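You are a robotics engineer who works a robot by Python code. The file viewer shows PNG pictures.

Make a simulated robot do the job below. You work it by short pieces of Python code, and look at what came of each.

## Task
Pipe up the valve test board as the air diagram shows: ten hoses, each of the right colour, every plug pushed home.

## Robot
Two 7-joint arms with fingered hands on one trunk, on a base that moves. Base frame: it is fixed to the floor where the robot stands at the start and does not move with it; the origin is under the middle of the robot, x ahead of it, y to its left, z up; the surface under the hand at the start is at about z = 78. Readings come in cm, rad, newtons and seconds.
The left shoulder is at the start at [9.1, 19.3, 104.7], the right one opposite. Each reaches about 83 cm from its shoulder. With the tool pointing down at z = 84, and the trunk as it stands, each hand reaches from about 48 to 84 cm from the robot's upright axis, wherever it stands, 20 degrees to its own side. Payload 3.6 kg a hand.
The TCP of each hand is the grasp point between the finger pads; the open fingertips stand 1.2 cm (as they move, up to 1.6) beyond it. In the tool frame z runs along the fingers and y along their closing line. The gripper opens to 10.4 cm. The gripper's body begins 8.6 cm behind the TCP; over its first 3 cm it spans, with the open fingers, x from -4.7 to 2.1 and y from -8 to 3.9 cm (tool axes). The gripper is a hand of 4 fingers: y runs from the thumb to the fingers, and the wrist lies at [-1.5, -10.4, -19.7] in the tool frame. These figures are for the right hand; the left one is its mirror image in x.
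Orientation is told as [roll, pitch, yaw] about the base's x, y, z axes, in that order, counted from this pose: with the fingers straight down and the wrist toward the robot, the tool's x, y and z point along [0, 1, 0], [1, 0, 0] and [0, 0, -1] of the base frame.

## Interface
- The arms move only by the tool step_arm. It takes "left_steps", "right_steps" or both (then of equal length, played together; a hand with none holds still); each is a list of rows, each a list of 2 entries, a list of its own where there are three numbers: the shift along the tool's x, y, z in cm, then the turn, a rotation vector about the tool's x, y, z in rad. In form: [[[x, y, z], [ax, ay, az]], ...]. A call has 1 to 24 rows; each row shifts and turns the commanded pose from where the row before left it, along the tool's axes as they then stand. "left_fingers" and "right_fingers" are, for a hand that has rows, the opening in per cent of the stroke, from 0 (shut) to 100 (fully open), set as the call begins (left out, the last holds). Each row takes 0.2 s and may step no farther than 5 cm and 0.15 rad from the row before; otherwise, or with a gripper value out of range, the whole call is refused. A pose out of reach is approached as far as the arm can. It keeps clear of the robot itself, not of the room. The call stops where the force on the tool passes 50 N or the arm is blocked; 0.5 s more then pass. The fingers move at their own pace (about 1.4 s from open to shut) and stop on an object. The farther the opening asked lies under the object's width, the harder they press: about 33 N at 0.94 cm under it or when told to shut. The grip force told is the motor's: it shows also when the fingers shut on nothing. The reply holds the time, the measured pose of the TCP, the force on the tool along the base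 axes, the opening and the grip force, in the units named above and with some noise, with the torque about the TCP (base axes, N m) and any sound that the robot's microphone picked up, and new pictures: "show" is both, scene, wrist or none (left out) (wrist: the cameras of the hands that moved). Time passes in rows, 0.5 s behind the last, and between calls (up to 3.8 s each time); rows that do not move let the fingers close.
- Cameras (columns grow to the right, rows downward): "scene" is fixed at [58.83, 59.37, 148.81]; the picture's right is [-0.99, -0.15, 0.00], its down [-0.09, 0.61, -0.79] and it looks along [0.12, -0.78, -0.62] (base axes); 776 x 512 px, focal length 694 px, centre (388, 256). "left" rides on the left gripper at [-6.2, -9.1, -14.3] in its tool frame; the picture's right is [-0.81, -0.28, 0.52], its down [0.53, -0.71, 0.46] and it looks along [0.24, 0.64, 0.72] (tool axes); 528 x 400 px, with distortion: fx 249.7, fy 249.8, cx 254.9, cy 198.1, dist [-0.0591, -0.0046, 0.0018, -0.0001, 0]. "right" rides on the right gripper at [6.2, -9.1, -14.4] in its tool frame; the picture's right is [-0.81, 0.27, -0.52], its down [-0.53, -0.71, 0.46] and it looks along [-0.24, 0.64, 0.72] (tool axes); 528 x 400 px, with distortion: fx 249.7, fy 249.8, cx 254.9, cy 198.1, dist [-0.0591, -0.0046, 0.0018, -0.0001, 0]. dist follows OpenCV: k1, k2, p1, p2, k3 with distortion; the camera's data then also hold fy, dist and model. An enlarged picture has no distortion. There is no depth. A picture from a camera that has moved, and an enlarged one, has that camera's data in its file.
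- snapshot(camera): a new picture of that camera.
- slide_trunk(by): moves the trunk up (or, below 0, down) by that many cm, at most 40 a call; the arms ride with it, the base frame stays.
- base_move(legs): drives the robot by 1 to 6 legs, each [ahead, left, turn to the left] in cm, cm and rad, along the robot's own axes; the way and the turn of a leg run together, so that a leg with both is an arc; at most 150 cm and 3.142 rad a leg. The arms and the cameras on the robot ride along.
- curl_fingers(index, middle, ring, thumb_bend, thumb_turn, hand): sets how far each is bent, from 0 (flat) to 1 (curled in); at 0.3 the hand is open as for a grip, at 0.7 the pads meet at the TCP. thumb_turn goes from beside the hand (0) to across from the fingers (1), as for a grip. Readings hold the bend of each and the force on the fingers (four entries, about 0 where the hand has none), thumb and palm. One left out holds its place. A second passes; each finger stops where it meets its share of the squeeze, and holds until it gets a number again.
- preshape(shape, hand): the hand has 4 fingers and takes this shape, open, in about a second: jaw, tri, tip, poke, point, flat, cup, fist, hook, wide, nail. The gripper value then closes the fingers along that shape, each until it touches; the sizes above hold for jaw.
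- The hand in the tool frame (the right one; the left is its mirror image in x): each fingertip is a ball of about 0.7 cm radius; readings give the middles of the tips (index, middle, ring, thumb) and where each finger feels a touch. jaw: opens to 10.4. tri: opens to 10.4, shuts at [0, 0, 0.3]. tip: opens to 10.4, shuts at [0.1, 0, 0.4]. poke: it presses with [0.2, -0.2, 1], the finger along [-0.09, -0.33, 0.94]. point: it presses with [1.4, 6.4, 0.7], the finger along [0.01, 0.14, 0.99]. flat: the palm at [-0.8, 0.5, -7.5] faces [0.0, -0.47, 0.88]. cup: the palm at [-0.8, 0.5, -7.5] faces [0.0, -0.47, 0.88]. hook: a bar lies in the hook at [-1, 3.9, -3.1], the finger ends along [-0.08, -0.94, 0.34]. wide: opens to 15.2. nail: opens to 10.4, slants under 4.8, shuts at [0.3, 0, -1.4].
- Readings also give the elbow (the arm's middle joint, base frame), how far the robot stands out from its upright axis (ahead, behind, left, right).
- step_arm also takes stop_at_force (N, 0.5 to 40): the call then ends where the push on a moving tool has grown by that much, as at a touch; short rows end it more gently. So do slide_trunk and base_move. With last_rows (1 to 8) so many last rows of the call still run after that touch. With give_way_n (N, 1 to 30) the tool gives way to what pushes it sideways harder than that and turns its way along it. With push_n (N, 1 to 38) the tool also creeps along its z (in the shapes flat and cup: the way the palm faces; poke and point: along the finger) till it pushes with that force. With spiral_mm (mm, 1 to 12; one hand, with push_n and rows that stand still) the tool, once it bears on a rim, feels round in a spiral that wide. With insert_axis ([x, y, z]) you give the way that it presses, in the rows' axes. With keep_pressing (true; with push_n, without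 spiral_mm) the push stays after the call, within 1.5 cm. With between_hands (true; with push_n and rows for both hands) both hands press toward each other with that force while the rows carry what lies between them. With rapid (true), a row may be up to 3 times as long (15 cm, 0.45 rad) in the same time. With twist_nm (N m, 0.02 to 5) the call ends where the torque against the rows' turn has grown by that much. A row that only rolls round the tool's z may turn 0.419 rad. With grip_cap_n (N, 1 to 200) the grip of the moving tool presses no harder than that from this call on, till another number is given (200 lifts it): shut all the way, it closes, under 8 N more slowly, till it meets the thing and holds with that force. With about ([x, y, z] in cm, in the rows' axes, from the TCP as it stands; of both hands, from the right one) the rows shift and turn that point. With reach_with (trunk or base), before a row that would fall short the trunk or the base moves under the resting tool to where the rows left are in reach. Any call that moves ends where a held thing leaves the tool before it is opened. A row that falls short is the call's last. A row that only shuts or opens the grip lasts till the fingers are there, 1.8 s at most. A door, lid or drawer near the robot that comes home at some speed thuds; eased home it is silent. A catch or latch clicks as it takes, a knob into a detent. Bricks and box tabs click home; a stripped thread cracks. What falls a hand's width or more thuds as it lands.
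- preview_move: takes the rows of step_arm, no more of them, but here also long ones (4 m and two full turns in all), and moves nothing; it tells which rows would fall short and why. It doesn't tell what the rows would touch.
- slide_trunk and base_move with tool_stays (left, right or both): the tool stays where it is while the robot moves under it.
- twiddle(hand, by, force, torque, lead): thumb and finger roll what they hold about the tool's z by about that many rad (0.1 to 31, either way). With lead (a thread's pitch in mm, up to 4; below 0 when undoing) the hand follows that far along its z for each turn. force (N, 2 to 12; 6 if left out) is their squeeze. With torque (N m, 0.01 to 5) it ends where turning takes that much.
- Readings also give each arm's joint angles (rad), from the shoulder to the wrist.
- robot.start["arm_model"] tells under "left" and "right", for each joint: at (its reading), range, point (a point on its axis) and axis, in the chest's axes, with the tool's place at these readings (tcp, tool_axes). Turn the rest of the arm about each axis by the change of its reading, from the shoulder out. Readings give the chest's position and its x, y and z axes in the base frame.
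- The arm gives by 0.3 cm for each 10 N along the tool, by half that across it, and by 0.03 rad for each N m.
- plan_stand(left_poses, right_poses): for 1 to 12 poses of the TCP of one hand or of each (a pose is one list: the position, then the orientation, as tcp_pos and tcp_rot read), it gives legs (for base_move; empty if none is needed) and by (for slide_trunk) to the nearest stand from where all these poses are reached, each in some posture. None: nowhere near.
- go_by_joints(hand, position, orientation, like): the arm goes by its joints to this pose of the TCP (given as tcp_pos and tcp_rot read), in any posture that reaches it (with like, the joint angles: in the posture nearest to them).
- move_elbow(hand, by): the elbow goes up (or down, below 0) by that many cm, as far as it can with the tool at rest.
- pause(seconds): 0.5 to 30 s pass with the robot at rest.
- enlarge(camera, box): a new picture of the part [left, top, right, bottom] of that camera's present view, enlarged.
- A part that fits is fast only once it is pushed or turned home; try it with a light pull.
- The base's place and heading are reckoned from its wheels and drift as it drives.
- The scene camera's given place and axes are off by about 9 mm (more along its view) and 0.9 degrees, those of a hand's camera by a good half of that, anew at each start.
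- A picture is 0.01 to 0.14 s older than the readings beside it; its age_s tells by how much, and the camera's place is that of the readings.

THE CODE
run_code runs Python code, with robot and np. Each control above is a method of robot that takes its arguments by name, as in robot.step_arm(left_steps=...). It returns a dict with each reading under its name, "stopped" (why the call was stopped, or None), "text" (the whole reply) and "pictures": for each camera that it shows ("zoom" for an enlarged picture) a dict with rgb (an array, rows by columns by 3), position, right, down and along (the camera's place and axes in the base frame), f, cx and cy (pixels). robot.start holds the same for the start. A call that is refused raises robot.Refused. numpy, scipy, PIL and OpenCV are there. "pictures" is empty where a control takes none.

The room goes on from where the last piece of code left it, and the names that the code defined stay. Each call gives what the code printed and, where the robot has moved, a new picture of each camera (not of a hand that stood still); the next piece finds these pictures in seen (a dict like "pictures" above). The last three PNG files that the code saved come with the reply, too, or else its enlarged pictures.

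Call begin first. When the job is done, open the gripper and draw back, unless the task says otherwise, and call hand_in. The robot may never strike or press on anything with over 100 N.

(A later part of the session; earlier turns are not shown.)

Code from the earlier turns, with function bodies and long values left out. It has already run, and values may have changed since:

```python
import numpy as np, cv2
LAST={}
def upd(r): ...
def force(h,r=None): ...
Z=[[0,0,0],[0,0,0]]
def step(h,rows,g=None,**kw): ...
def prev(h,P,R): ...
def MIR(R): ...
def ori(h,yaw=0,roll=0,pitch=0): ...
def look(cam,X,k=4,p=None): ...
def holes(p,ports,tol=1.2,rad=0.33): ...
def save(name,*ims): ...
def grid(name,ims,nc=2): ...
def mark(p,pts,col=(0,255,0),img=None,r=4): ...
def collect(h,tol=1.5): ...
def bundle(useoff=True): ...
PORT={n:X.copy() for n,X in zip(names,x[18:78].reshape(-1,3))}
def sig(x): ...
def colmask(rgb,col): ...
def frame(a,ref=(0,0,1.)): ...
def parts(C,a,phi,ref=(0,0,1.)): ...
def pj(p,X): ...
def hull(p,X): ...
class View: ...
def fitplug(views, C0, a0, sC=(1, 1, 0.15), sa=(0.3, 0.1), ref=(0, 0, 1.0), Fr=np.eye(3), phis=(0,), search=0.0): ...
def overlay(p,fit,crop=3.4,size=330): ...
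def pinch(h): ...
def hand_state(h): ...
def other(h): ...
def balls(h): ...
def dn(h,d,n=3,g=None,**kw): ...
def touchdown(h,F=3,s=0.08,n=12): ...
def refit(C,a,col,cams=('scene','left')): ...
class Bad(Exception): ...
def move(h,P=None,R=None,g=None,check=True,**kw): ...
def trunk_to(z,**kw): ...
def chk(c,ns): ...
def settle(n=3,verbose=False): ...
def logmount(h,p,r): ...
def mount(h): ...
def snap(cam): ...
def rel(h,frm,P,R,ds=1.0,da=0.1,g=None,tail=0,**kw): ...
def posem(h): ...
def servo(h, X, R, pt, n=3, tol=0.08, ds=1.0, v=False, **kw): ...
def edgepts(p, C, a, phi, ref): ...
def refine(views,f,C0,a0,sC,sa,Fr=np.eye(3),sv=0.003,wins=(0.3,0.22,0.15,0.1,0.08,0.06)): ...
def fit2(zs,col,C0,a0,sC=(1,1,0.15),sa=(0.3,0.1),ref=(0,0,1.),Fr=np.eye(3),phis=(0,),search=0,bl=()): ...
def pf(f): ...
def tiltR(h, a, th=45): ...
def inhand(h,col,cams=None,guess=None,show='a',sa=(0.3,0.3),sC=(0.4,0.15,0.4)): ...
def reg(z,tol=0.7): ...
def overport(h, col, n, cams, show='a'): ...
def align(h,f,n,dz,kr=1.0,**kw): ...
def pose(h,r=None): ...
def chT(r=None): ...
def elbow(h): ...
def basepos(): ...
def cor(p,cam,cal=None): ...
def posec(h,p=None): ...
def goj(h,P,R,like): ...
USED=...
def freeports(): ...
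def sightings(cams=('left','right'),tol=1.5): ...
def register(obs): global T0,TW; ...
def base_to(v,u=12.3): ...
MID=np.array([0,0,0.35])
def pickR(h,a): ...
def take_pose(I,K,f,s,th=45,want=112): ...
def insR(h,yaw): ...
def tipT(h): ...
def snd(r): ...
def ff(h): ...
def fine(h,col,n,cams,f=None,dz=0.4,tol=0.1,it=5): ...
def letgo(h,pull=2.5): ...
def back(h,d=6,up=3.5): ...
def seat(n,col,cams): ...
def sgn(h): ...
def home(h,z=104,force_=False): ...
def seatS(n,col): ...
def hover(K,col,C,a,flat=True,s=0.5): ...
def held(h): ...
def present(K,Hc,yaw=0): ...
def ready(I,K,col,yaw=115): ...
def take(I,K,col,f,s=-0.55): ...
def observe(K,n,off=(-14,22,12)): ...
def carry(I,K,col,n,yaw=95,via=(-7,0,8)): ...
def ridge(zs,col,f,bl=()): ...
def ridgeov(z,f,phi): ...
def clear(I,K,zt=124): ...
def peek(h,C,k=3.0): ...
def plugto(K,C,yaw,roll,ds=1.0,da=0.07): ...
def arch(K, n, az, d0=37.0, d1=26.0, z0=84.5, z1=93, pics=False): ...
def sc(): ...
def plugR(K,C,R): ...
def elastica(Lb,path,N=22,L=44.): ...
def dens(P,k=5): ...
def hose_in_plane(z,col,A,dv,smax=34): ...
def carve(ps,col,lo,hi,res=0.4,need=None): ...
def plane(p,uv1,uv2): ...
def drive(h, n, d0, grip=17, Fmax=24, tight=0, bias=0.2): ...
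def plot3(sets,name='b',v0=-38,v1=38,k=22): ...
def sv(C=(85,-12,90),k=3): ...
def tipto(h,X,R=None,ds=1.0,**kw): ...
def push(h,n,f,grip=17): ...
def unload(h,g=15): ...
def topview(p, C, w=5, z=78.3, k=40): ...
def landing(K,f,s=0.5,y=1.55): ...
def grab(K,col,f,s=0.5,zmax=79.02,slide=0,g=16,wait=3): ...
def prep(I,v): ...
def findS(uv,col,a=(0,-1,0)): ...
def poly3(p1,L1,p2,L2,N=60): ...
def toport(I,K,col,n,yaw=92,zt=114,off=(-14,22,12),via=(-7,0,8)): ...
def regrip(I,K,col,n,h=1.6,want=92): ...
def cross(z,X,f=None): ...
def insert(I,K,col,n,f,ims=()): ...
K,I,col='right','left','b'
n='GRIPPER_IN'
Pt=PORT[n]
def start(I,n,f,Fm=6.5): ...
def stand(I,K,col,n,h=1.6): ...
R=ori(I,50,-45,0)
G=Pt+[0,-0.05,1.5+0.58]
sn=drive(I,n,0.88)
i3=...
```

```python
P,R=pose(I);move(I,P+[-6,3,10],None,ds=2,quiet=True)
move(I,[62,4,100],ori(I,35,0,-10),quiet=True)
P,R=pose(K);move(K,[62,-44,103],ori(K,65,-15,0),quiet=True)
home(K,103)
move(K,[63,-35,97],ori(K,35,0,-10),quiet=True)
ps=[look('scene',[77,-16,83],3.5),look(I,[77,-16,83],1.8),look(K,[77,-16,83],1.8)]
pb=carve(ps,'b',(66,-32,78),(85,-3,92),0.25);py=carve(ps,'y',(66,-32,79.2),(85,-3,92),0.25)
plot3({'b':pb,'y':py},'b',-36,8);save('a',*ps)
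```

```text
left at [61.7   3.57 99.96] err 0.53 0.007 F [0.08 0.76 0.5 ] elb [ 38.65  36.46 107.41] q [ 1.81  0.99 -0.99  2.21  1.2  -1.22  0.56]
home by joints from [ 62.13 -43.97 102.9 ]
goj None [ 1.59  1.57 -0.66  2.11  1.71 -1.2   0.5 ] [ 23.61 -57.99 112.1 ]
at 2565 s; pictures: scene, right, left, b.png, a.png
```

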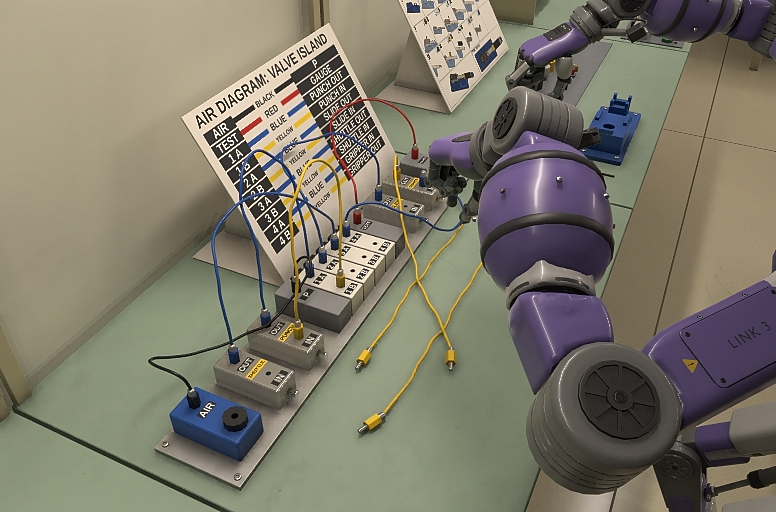

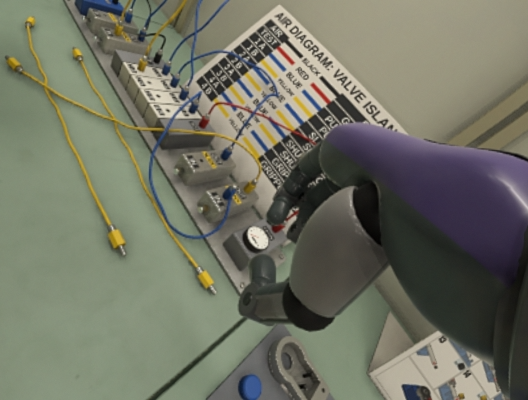

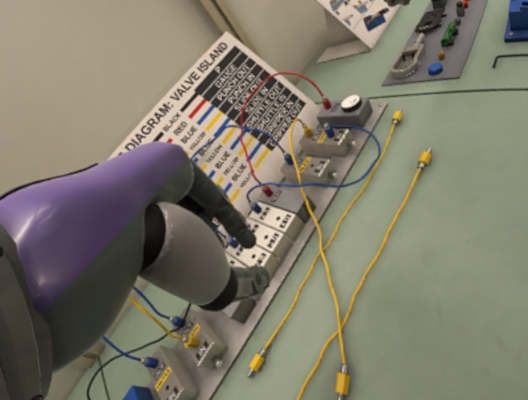

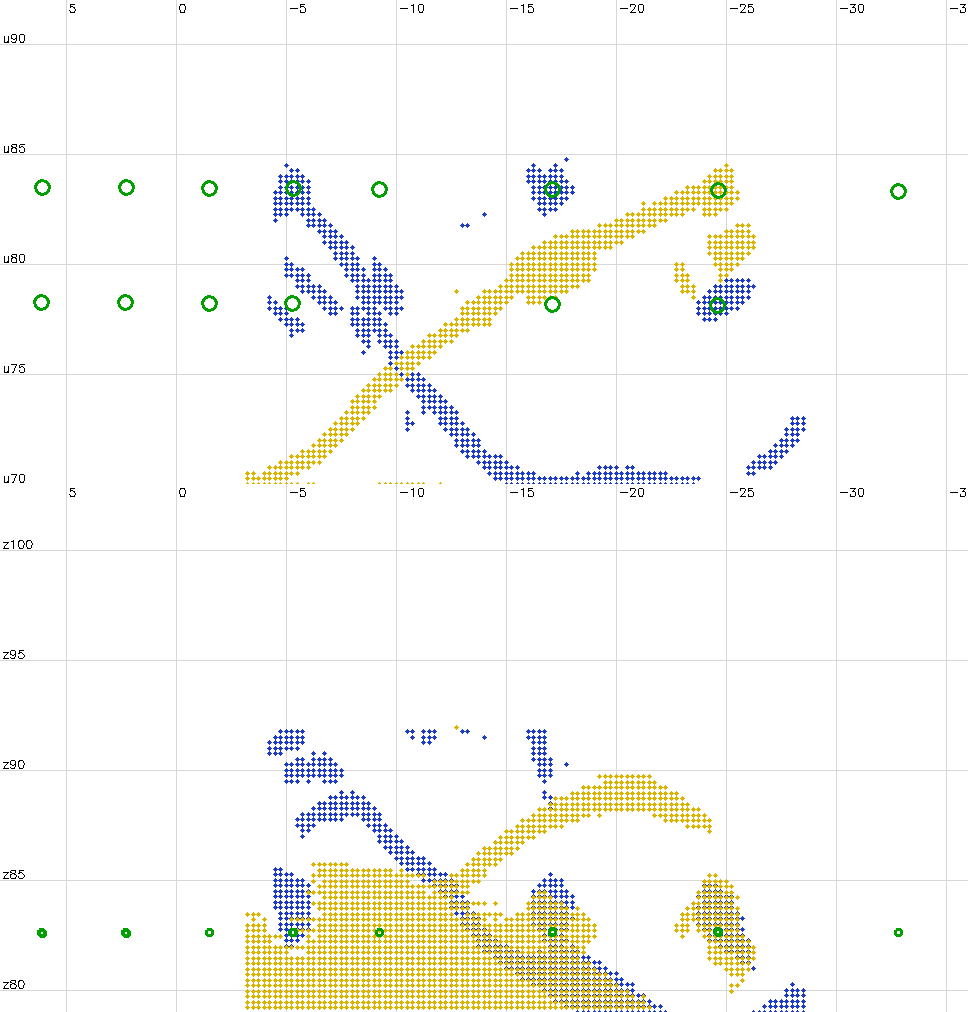

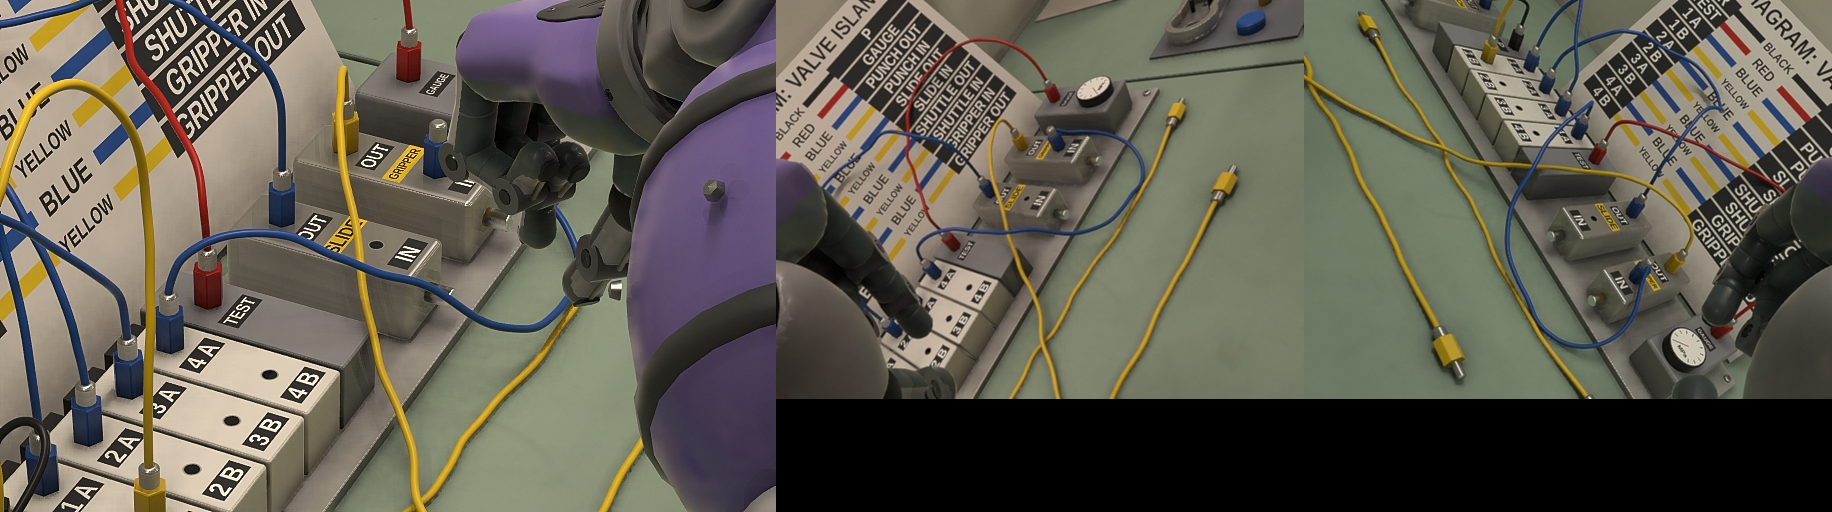

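```python
h='right';m=(np.abs(pb[:,1]+15.8)<0.3)&(pb[:,0]<73);H=pb[m].mean(0);print(H,m.sum(),np.ptp(pb[m],axis=0))
upd(robot.preshape(shape='tip',hand=h));R=ori(h,-10,0,-8)
step(h,[Z],g=20)
move(h,H+[-2,0,11],R,quiet=True);move(h,H-3*R[:,2],R,ds=1.5,quiet=True)
move(h,H+1.1*R[:,2],R,ds=1.0,stop_at_force=3,quiet=True);print(LAST['stopped'])
step(h,[Z]*7,g=0,grip_cap_n=3);ims=[look(h,H,3)['rgb']]
for X,y,p in (([71,-16,87],-8,-10),([78,-15.5,98.5],0,-18),([86,-15,99],0,-28)):
    move(h,X,ori(h,y,0,p),ds=1.0,stop_at_force=2.0,quiet=True);print(LAST['stopped'],force(h))
    if LAST['stopped']: break
ims+=[snap(h)['rgb'],look('left',[80,-15,90],1.6)['rgb']]
save('a',*ims)
```

```text
[ 70.04 -15.88  81.  ] 29 [1.   0.25 1.  ]
None
None [-0.22  0.04  0.1 ]
None [-0.29 -0.09  0.  ]
None [-0.46  0.49 -0.4 ]
at 2589 s; pictures: scene, right, a.png
```

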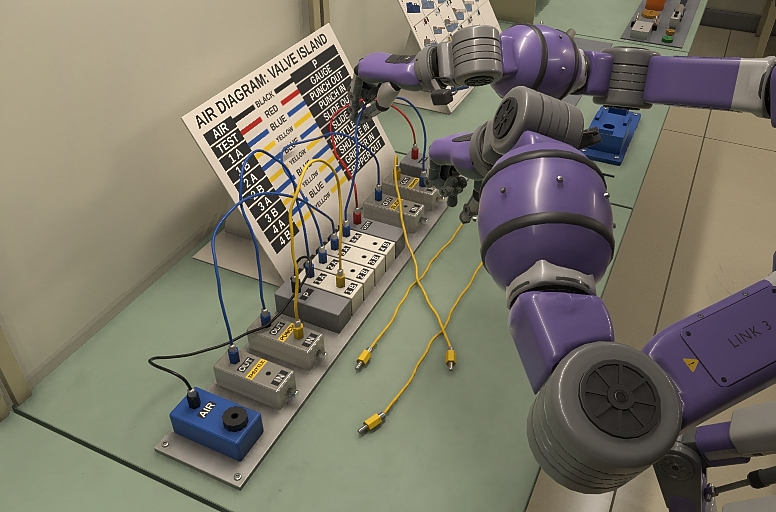

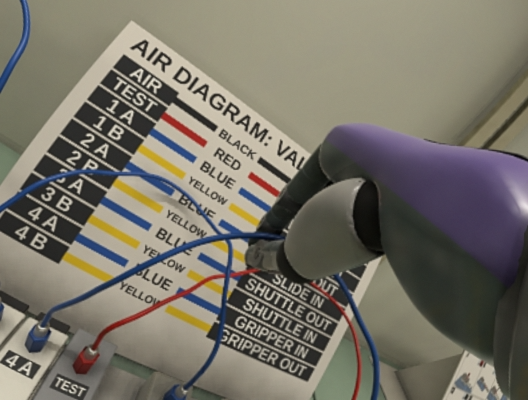

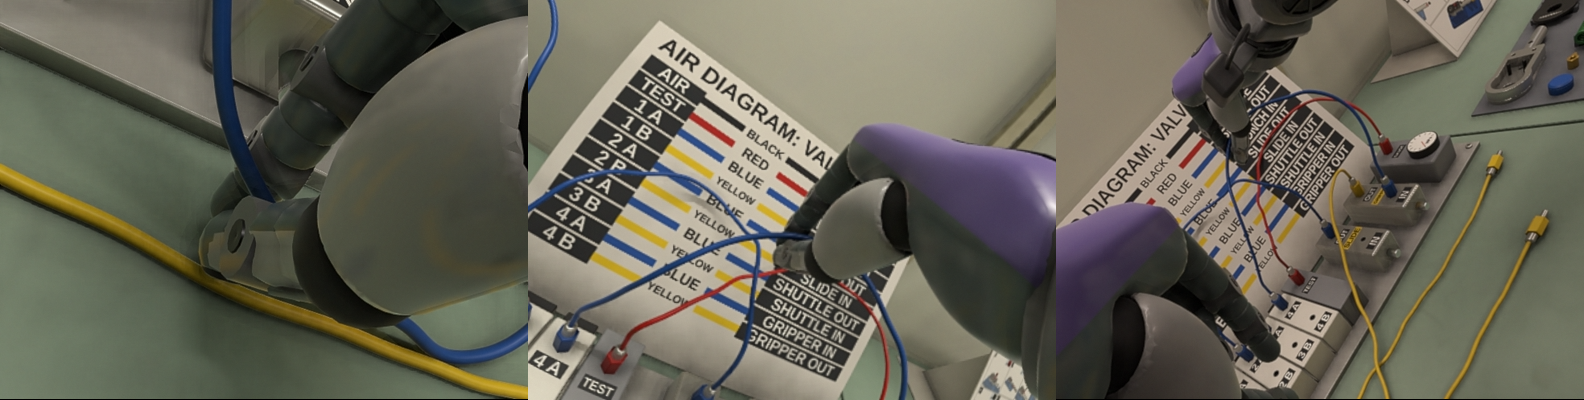

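```python
move(h,[91,-16,96.5],ori(h,0,0,-35),ds=1.0,stop_at_force=2.0,quiet=True);print(LAST['stopped'],force(h))
step(h,[Z]*4,g=20)
P,R=pose(h);move(h,P+[-3,0,6],R,ds=1.5,quiet=True);move(h,[76,-22,104],ori(h,15,0,-15),quiet=True);move(h,[62,-30,102],ori(h,25,0,-10),quiet=True)
save('a',sv(),snap(h),look('left',[80,-15,88],1.6))
```

```text
None [-0.41 -0.02  0.1 ]
at 2598 s; pictures: scene, right, a.png
```

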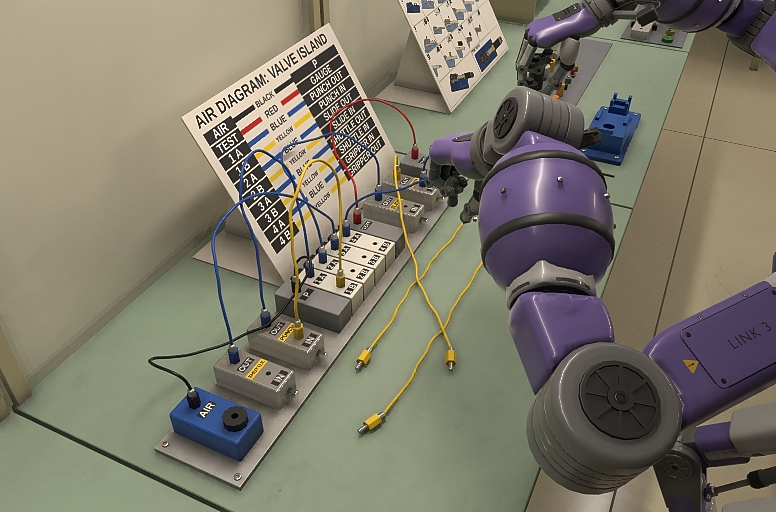

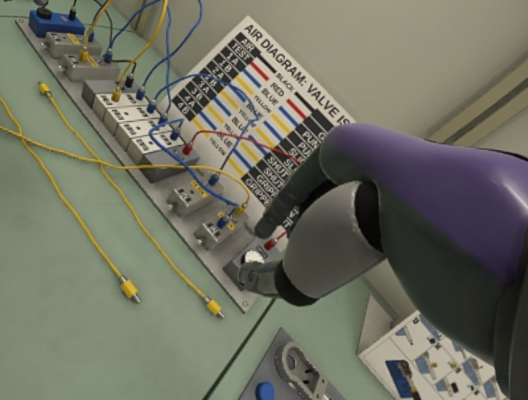

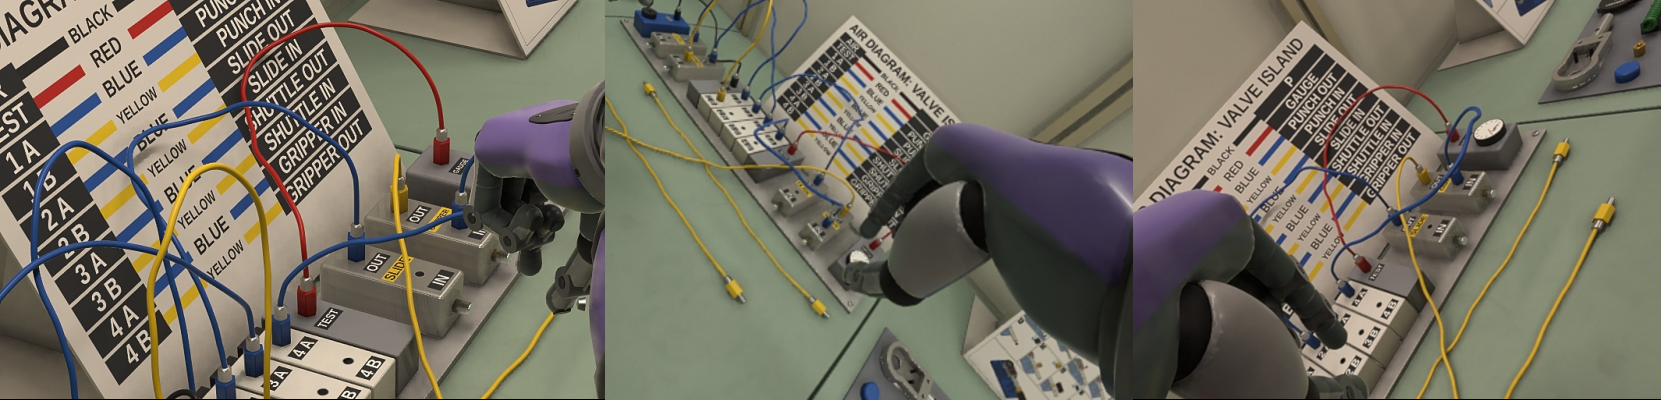

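```python
col='y';K,I='left','right'
g,im=findS((451,358),col,(-0.55,0.83,0))
move(K,[58,14,100],ori(K,10,0,0),quiet=True)
trunk_to(124,tool_stays='both')
prep(I,0)
f,i1=hover(K,col,g['C'],g['a']);save('a',im,*i1,landing(K,f))
```

```text
scene C [59.33  9.14 78.6 ] a [-0.36  0.93  0.  ] phi -0.03 inl [47.] off [0.]
trunk [12.66, -12.17, 124.22] None
left at [58.63 10.82 80.44] err 0.18 0.005 F [ 0.22 -0.04  0.4 ] elb [ 34.5   32.51 107.96] q [ 1.2   0.82 -1.44  1.93  0.28 -1.36  1.64]
plug C [59.31  9.07 78.6 ] a [-0.37  0.93  0.  ] phi 0.10 inl [48.] off [0.]
at 2611 s; pictures: scene, right, left, a.png
```

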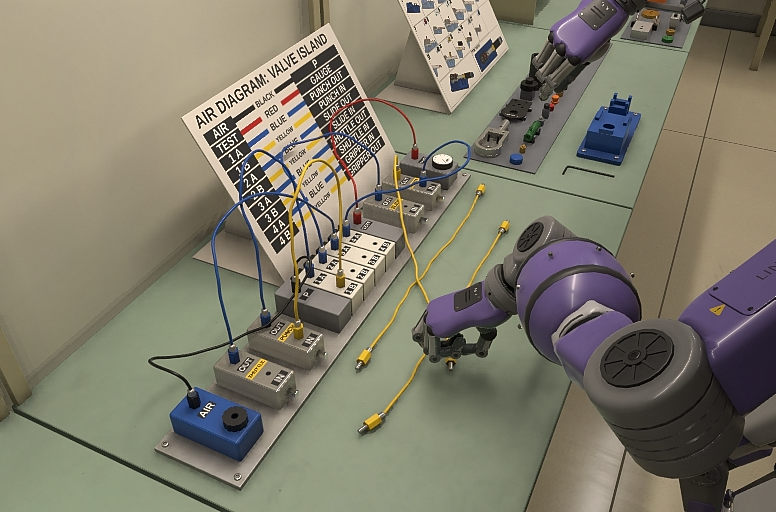

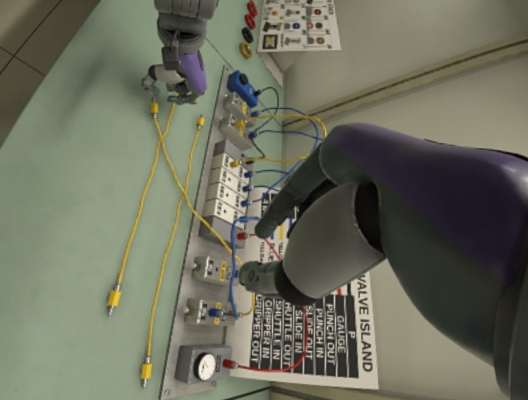

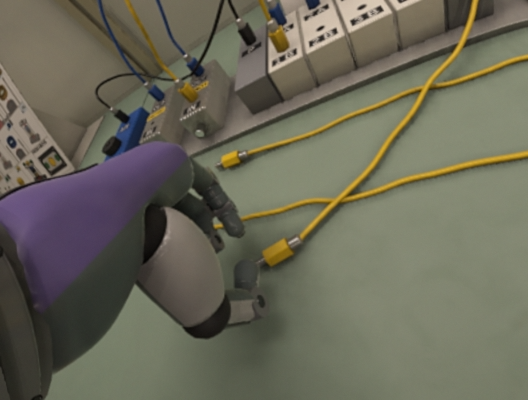

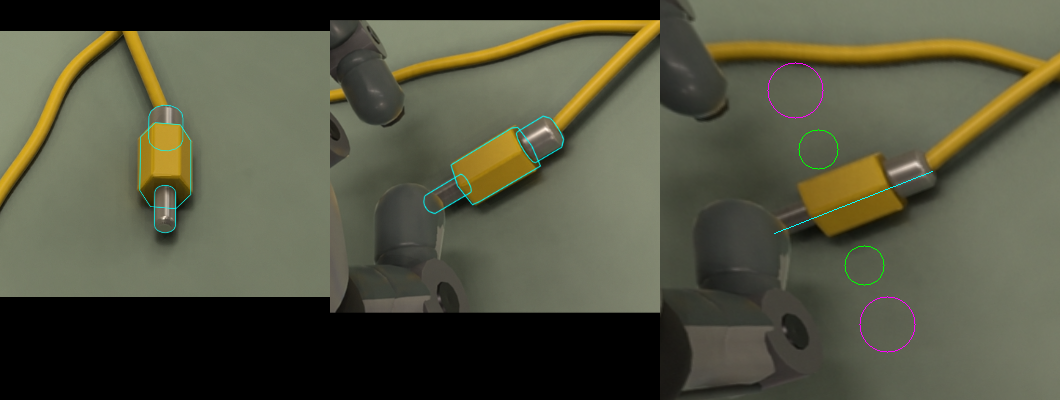

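```python
f,i2=grab(K,col,f)
present(K,(60,-1,96))
f,i3=ready(I,K,col)
save('a',*i2,*i3);save('b',look(I,f['C'],2.5),look('scene',f['C'],5))
```

```text
down [-0.1  -0.03  0.16] closed [0.01 0.   0.13] z 78.73 (6.2, 4.0) None
held (4.2, 3.8) [-0.41, 1.23, -1.39] [-0.26, -1.34, -1.54]
inhand C [-0.68 -0.07 -1.41] a [ 1.    0.01 -0.06] theta -93.3 tip [ 1.62 -0.04 -1.54] phi -0.49 [41.] [0.]
left at [60.16 -2.54 95.71] err 0.42 0.003 F [ 1.05  0.32 -0.4 ] elb [ 30.09  34.4  106.14] q [ 1.    0.91 -1.27  1.7   0.64  0.4   1.84]
right at [ 56.41  -3.18 104.17] err 0.48 0.008 F [-0.48 -0.15 -0.7 ] elb [ 41.24 -45.86 114.43] q [ 1.54  0.74 -1.27  2.18  1.18 -0.79 -0.84]
inhand C [-0.73 -0.02 -1.28] a [ 1.    0.01 -0.01] theta -90.8 tip [ 1.57  0.   -1.31] phi 0.45 [44. 41.] [0.   0.05]
at 2637 s; pictures: scene, right, left, a.png, b.png
```

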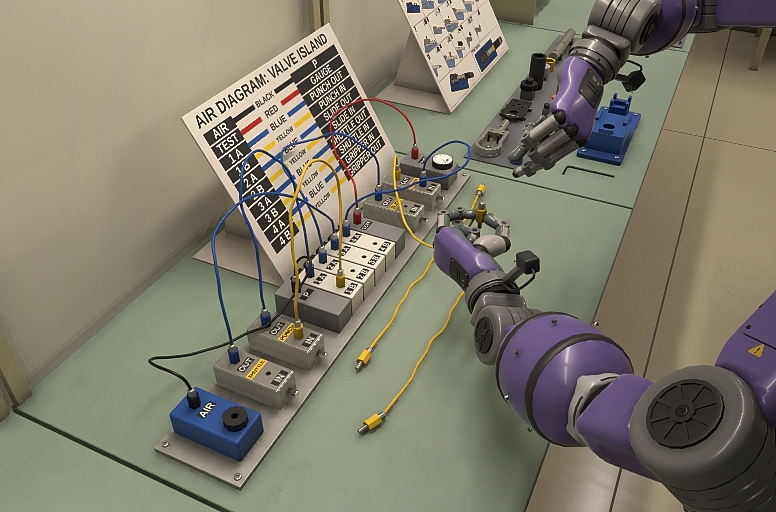

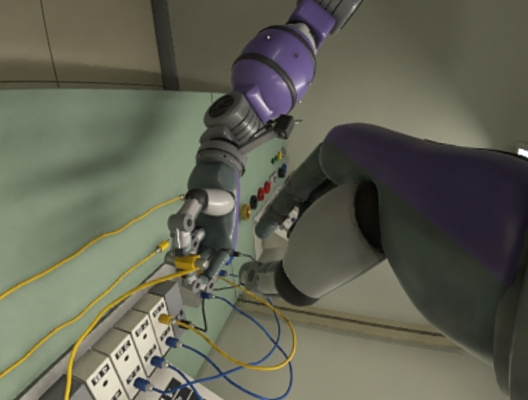

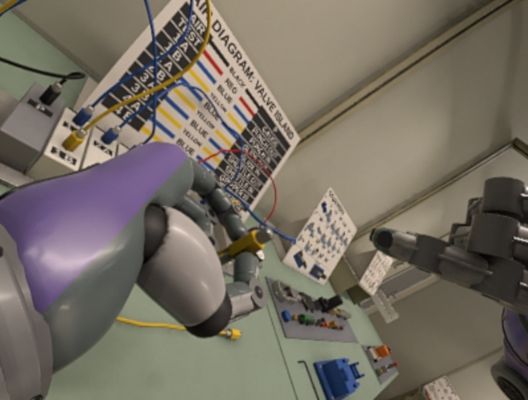

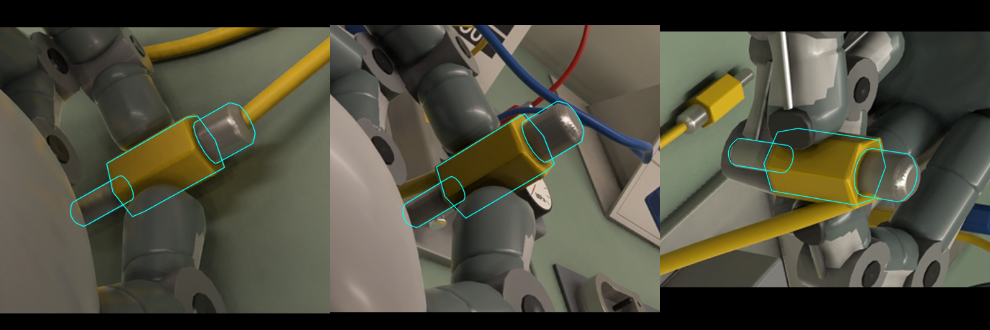

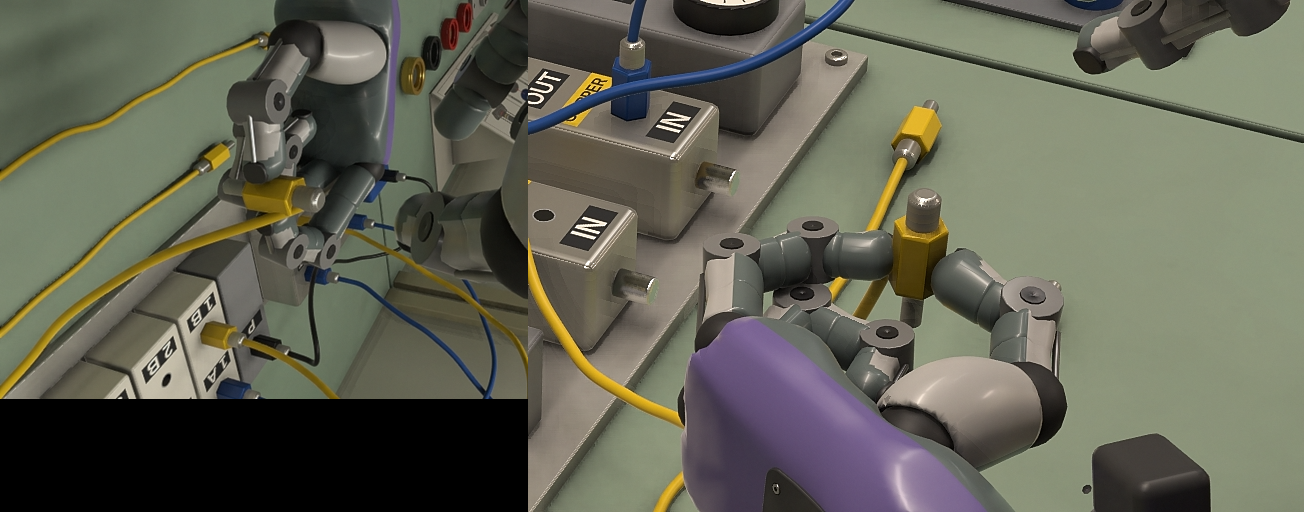

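```python
f,ims=take(I,K,col,f);save('a',*ims[2:]);save('b',look(I,f['C'],3),look('scene',f['C'],8))
```

```text
take angle 94
offset in tool [ 0.05 -0.04 -0.05] a [ 0.74 -0.02  0.68] [39. 18.]
closed (5.9, 4.1) [0.06, 1.09, 0.41] [-0.03, -1.39, 0.47] K (3.6, 3.2)
inhand C [ 0.53 -0.06  0.58] a [ 0.7  -0.06  0.71] theta 44.6 tip [ 2.14 -0.19  2.22] phi 0.93 [42. 32.] [0.   0.02]
at 2647 s; pictures: scene, right, left, a.png, b.png
```

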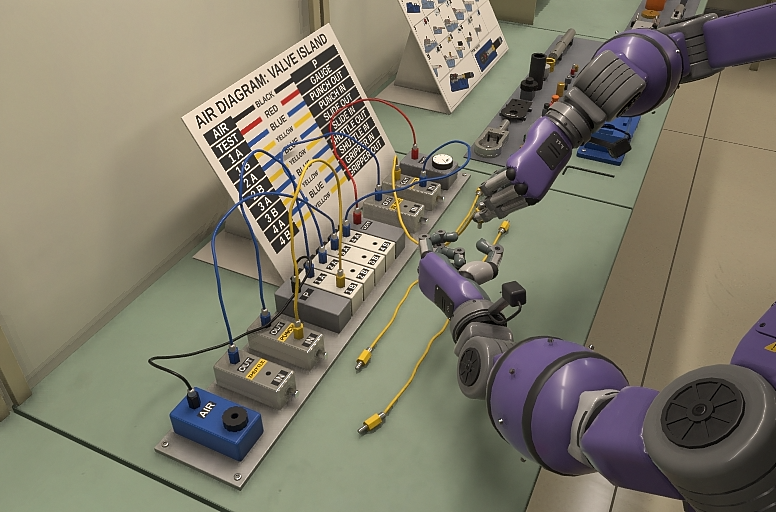

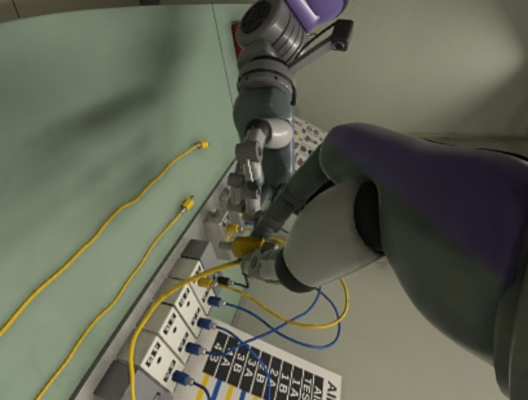

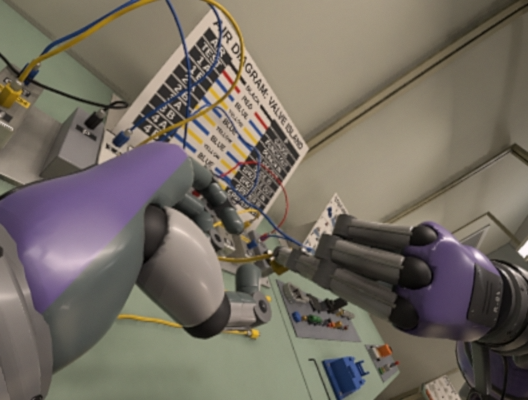

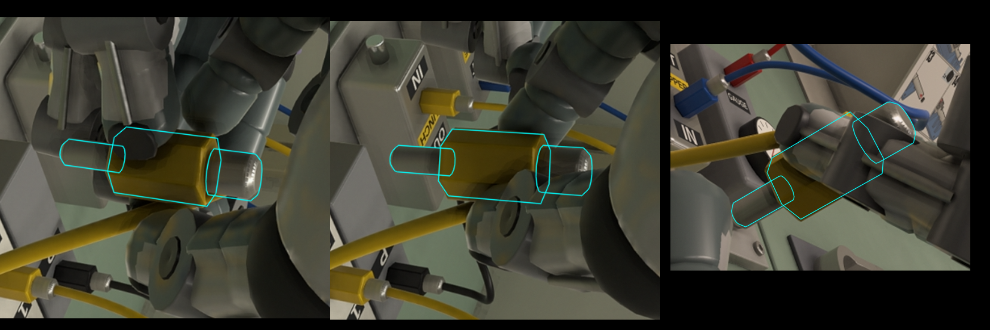

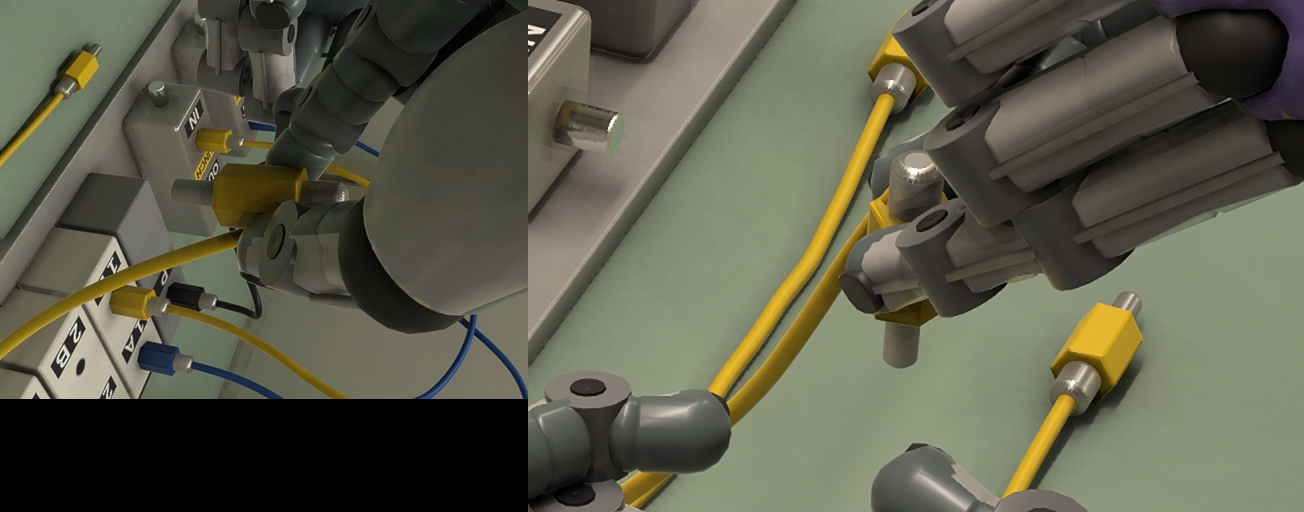

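```python
n='4B';Pt=PORT[n]
PK,RK=pose(K);move(K,PK-8*RK[:,2]+[0,0,4],RK,quiet=True)
move(K,[58,20,104],ori(K,15,55,0),quiet=True);home(K,103)
move(K,[61,18,101],ori(K,65,-5,0),quiet=True);move(K,Pt+[-14,22,12],ori(K,100,-55,0))
R=insR(I,90)
trunk_to(116,tool_stays='both');held(I)
ims=[]
for d in ([-12,2,13],[-6,1,11]):
    tipto(I,Pt+d,R,stop_at_force=3);print(LAST['stopped']);ims+=[sv(Pt+[-2,-3,4],3.5),snap(I)['rgb'],look(K,Pt+[-2,0,4],2)['rgb']]
grid('a',ims,3)
```

```text
home by joints from [ 57.99  19.88 104.1 ]
goj None [ 0.62  1.36 -0.17  2.04  1.44 -1.05  0.4 ] [ 21.27  42.02 117.37]
left at [64.36 16.72 94.62] err 0.16 0.009 F [ 0.15 -0.48 -0.3 ] elb [ 23.18  36.16 105.18] q [ 0.55  0.94 -0.23  1.81  1.69 -0.83 -2.02]
trunk [14.87, -12.84, 115.52] None
None
None
at 2666 s; pictures: scene, right, left, a.png
```

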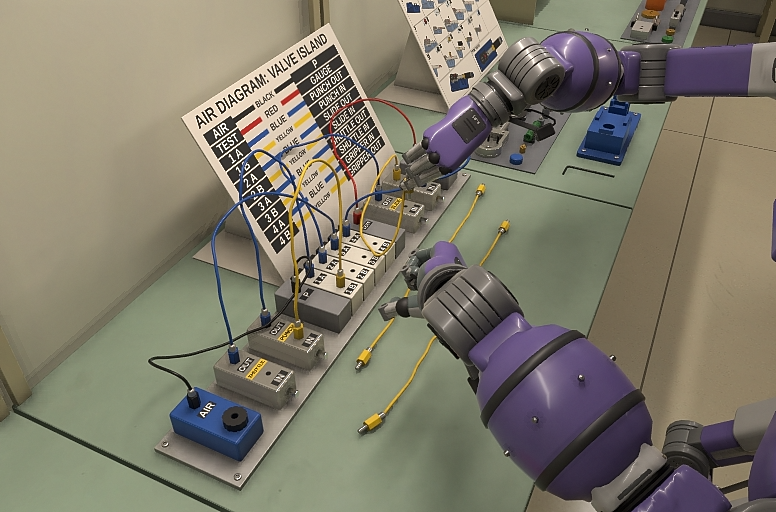

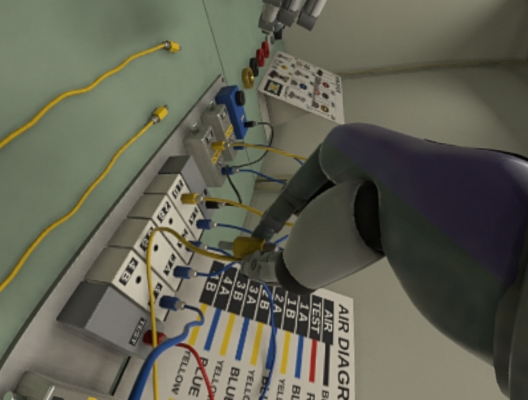

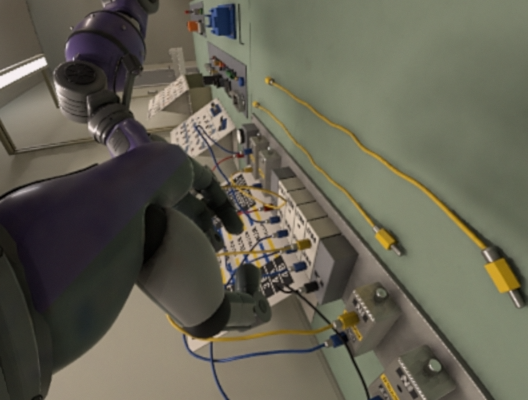

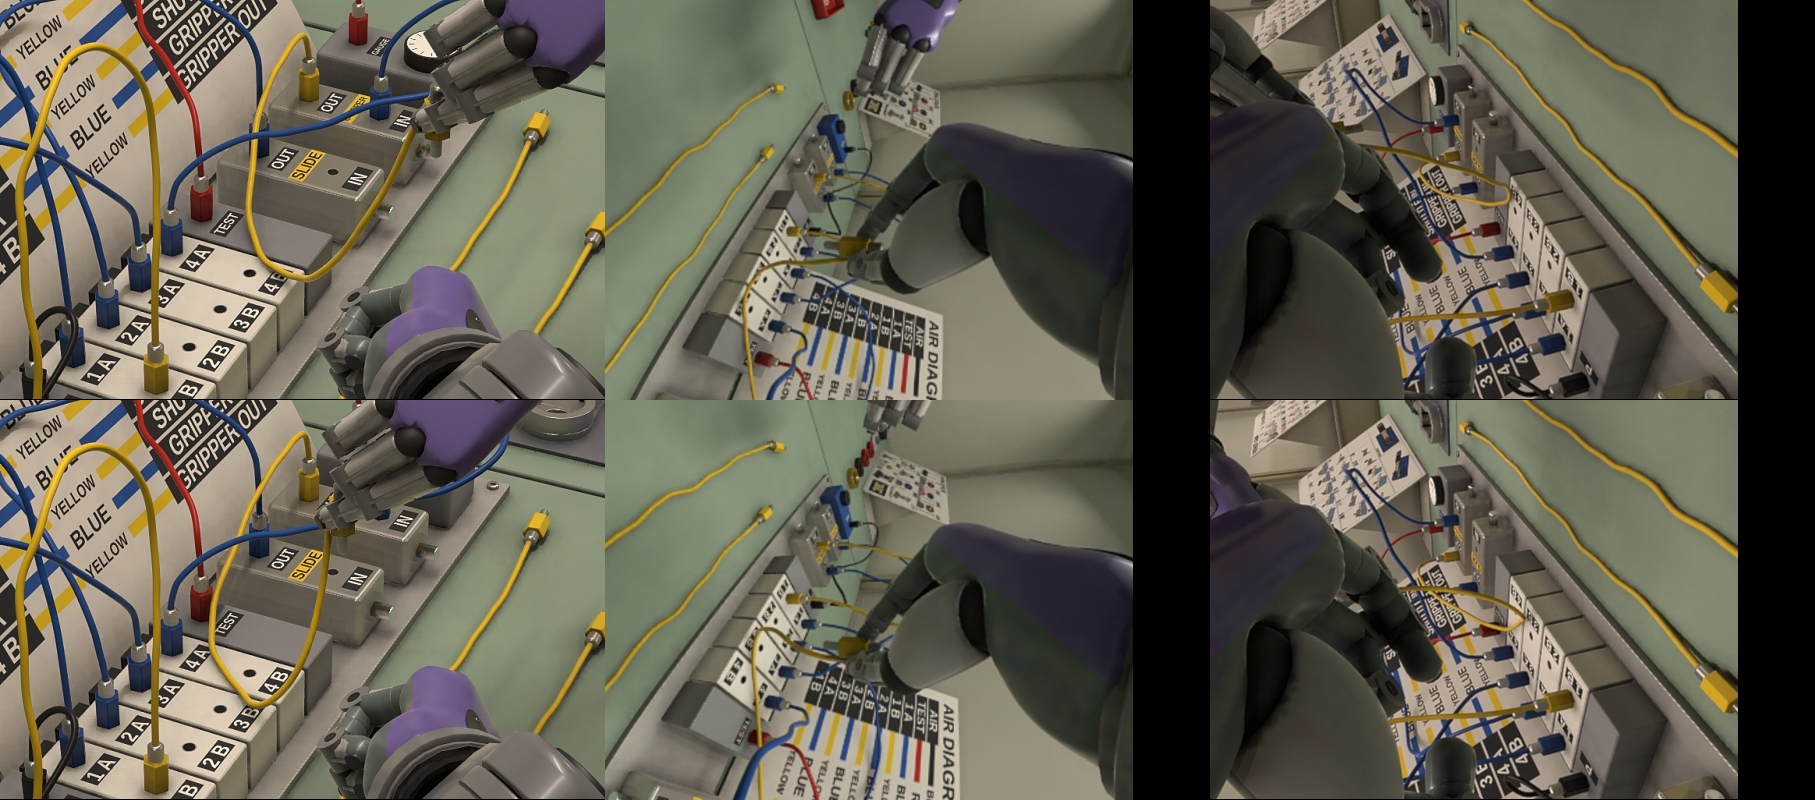

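```python
ims=[]
for d in ([0.5,0,9],[0,0,4]):
    tipto(I,Pt+d,R,stop_at_force=3);print(LAST['stopped']);ims+=[sv(Pt+[0,2,3],5),look(I,Pt+[0,1,2],1.8)['rgb'],look(K,Pt+[0,0,3],3)['rgb']]
grid('a',ims,3)
```

```text
None
None
at 2672 s; pictures: scene, right, a.png
```

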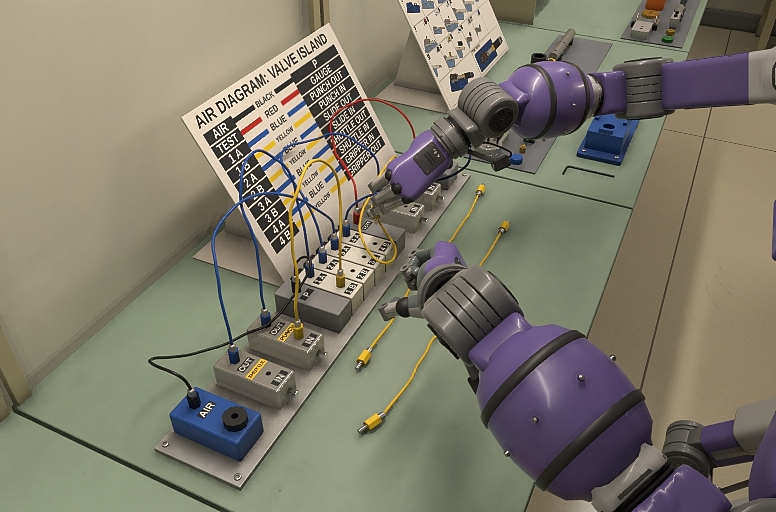

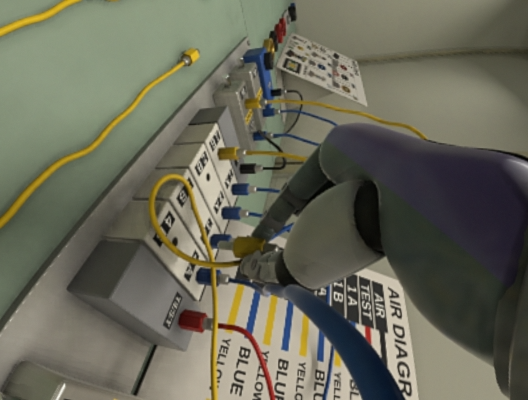

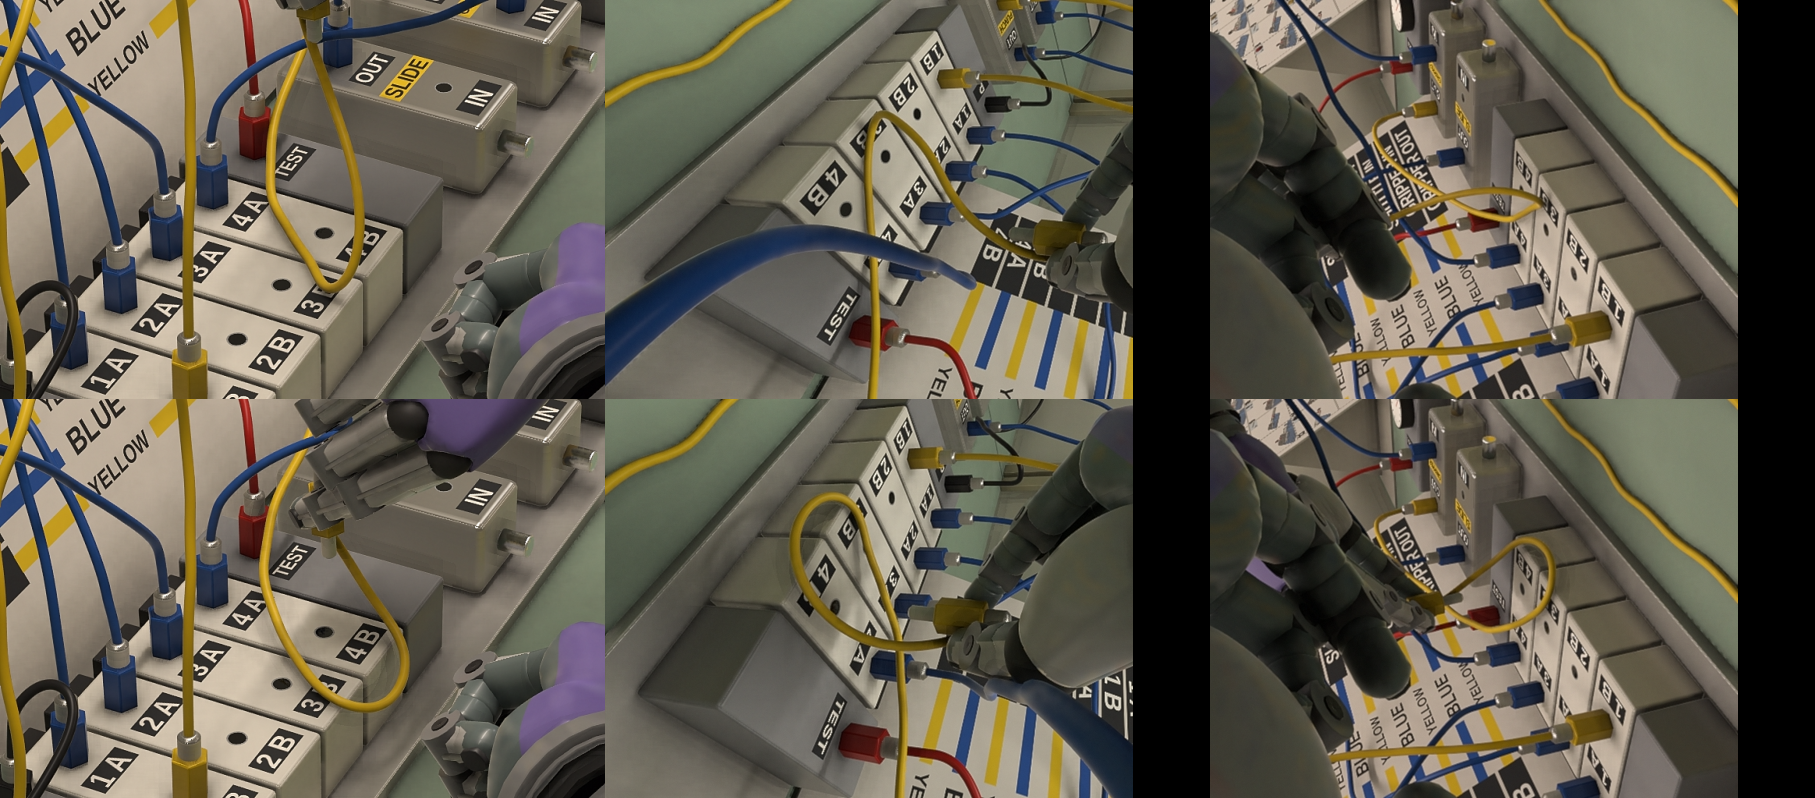

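```python
servo(I,Pt+[0,0,1.1],R,tipT(I),n=1,stop_at_force=3);held(I)
f,i1=overport(I,col,n,[I,K],None);save('a',*i1);save('b',look(I,Pt+[0,0,1.5],2.5),look('scene',Pt+[0,0,1.5],8))
```

```text
tip-port [ 0.15 -0.05  1.24] a [-0.02  0.02 -1.  ] inl [47. 30.] off [0.   0.01] reg [True, True] dP [ 0.04 -0.07 -0.05] HOLD [ 0.48 -0.08  0.59] [ 0.72 -0.04  0.7 ]
at 2674 s; pictures: scene, right, a.png, b.png
```

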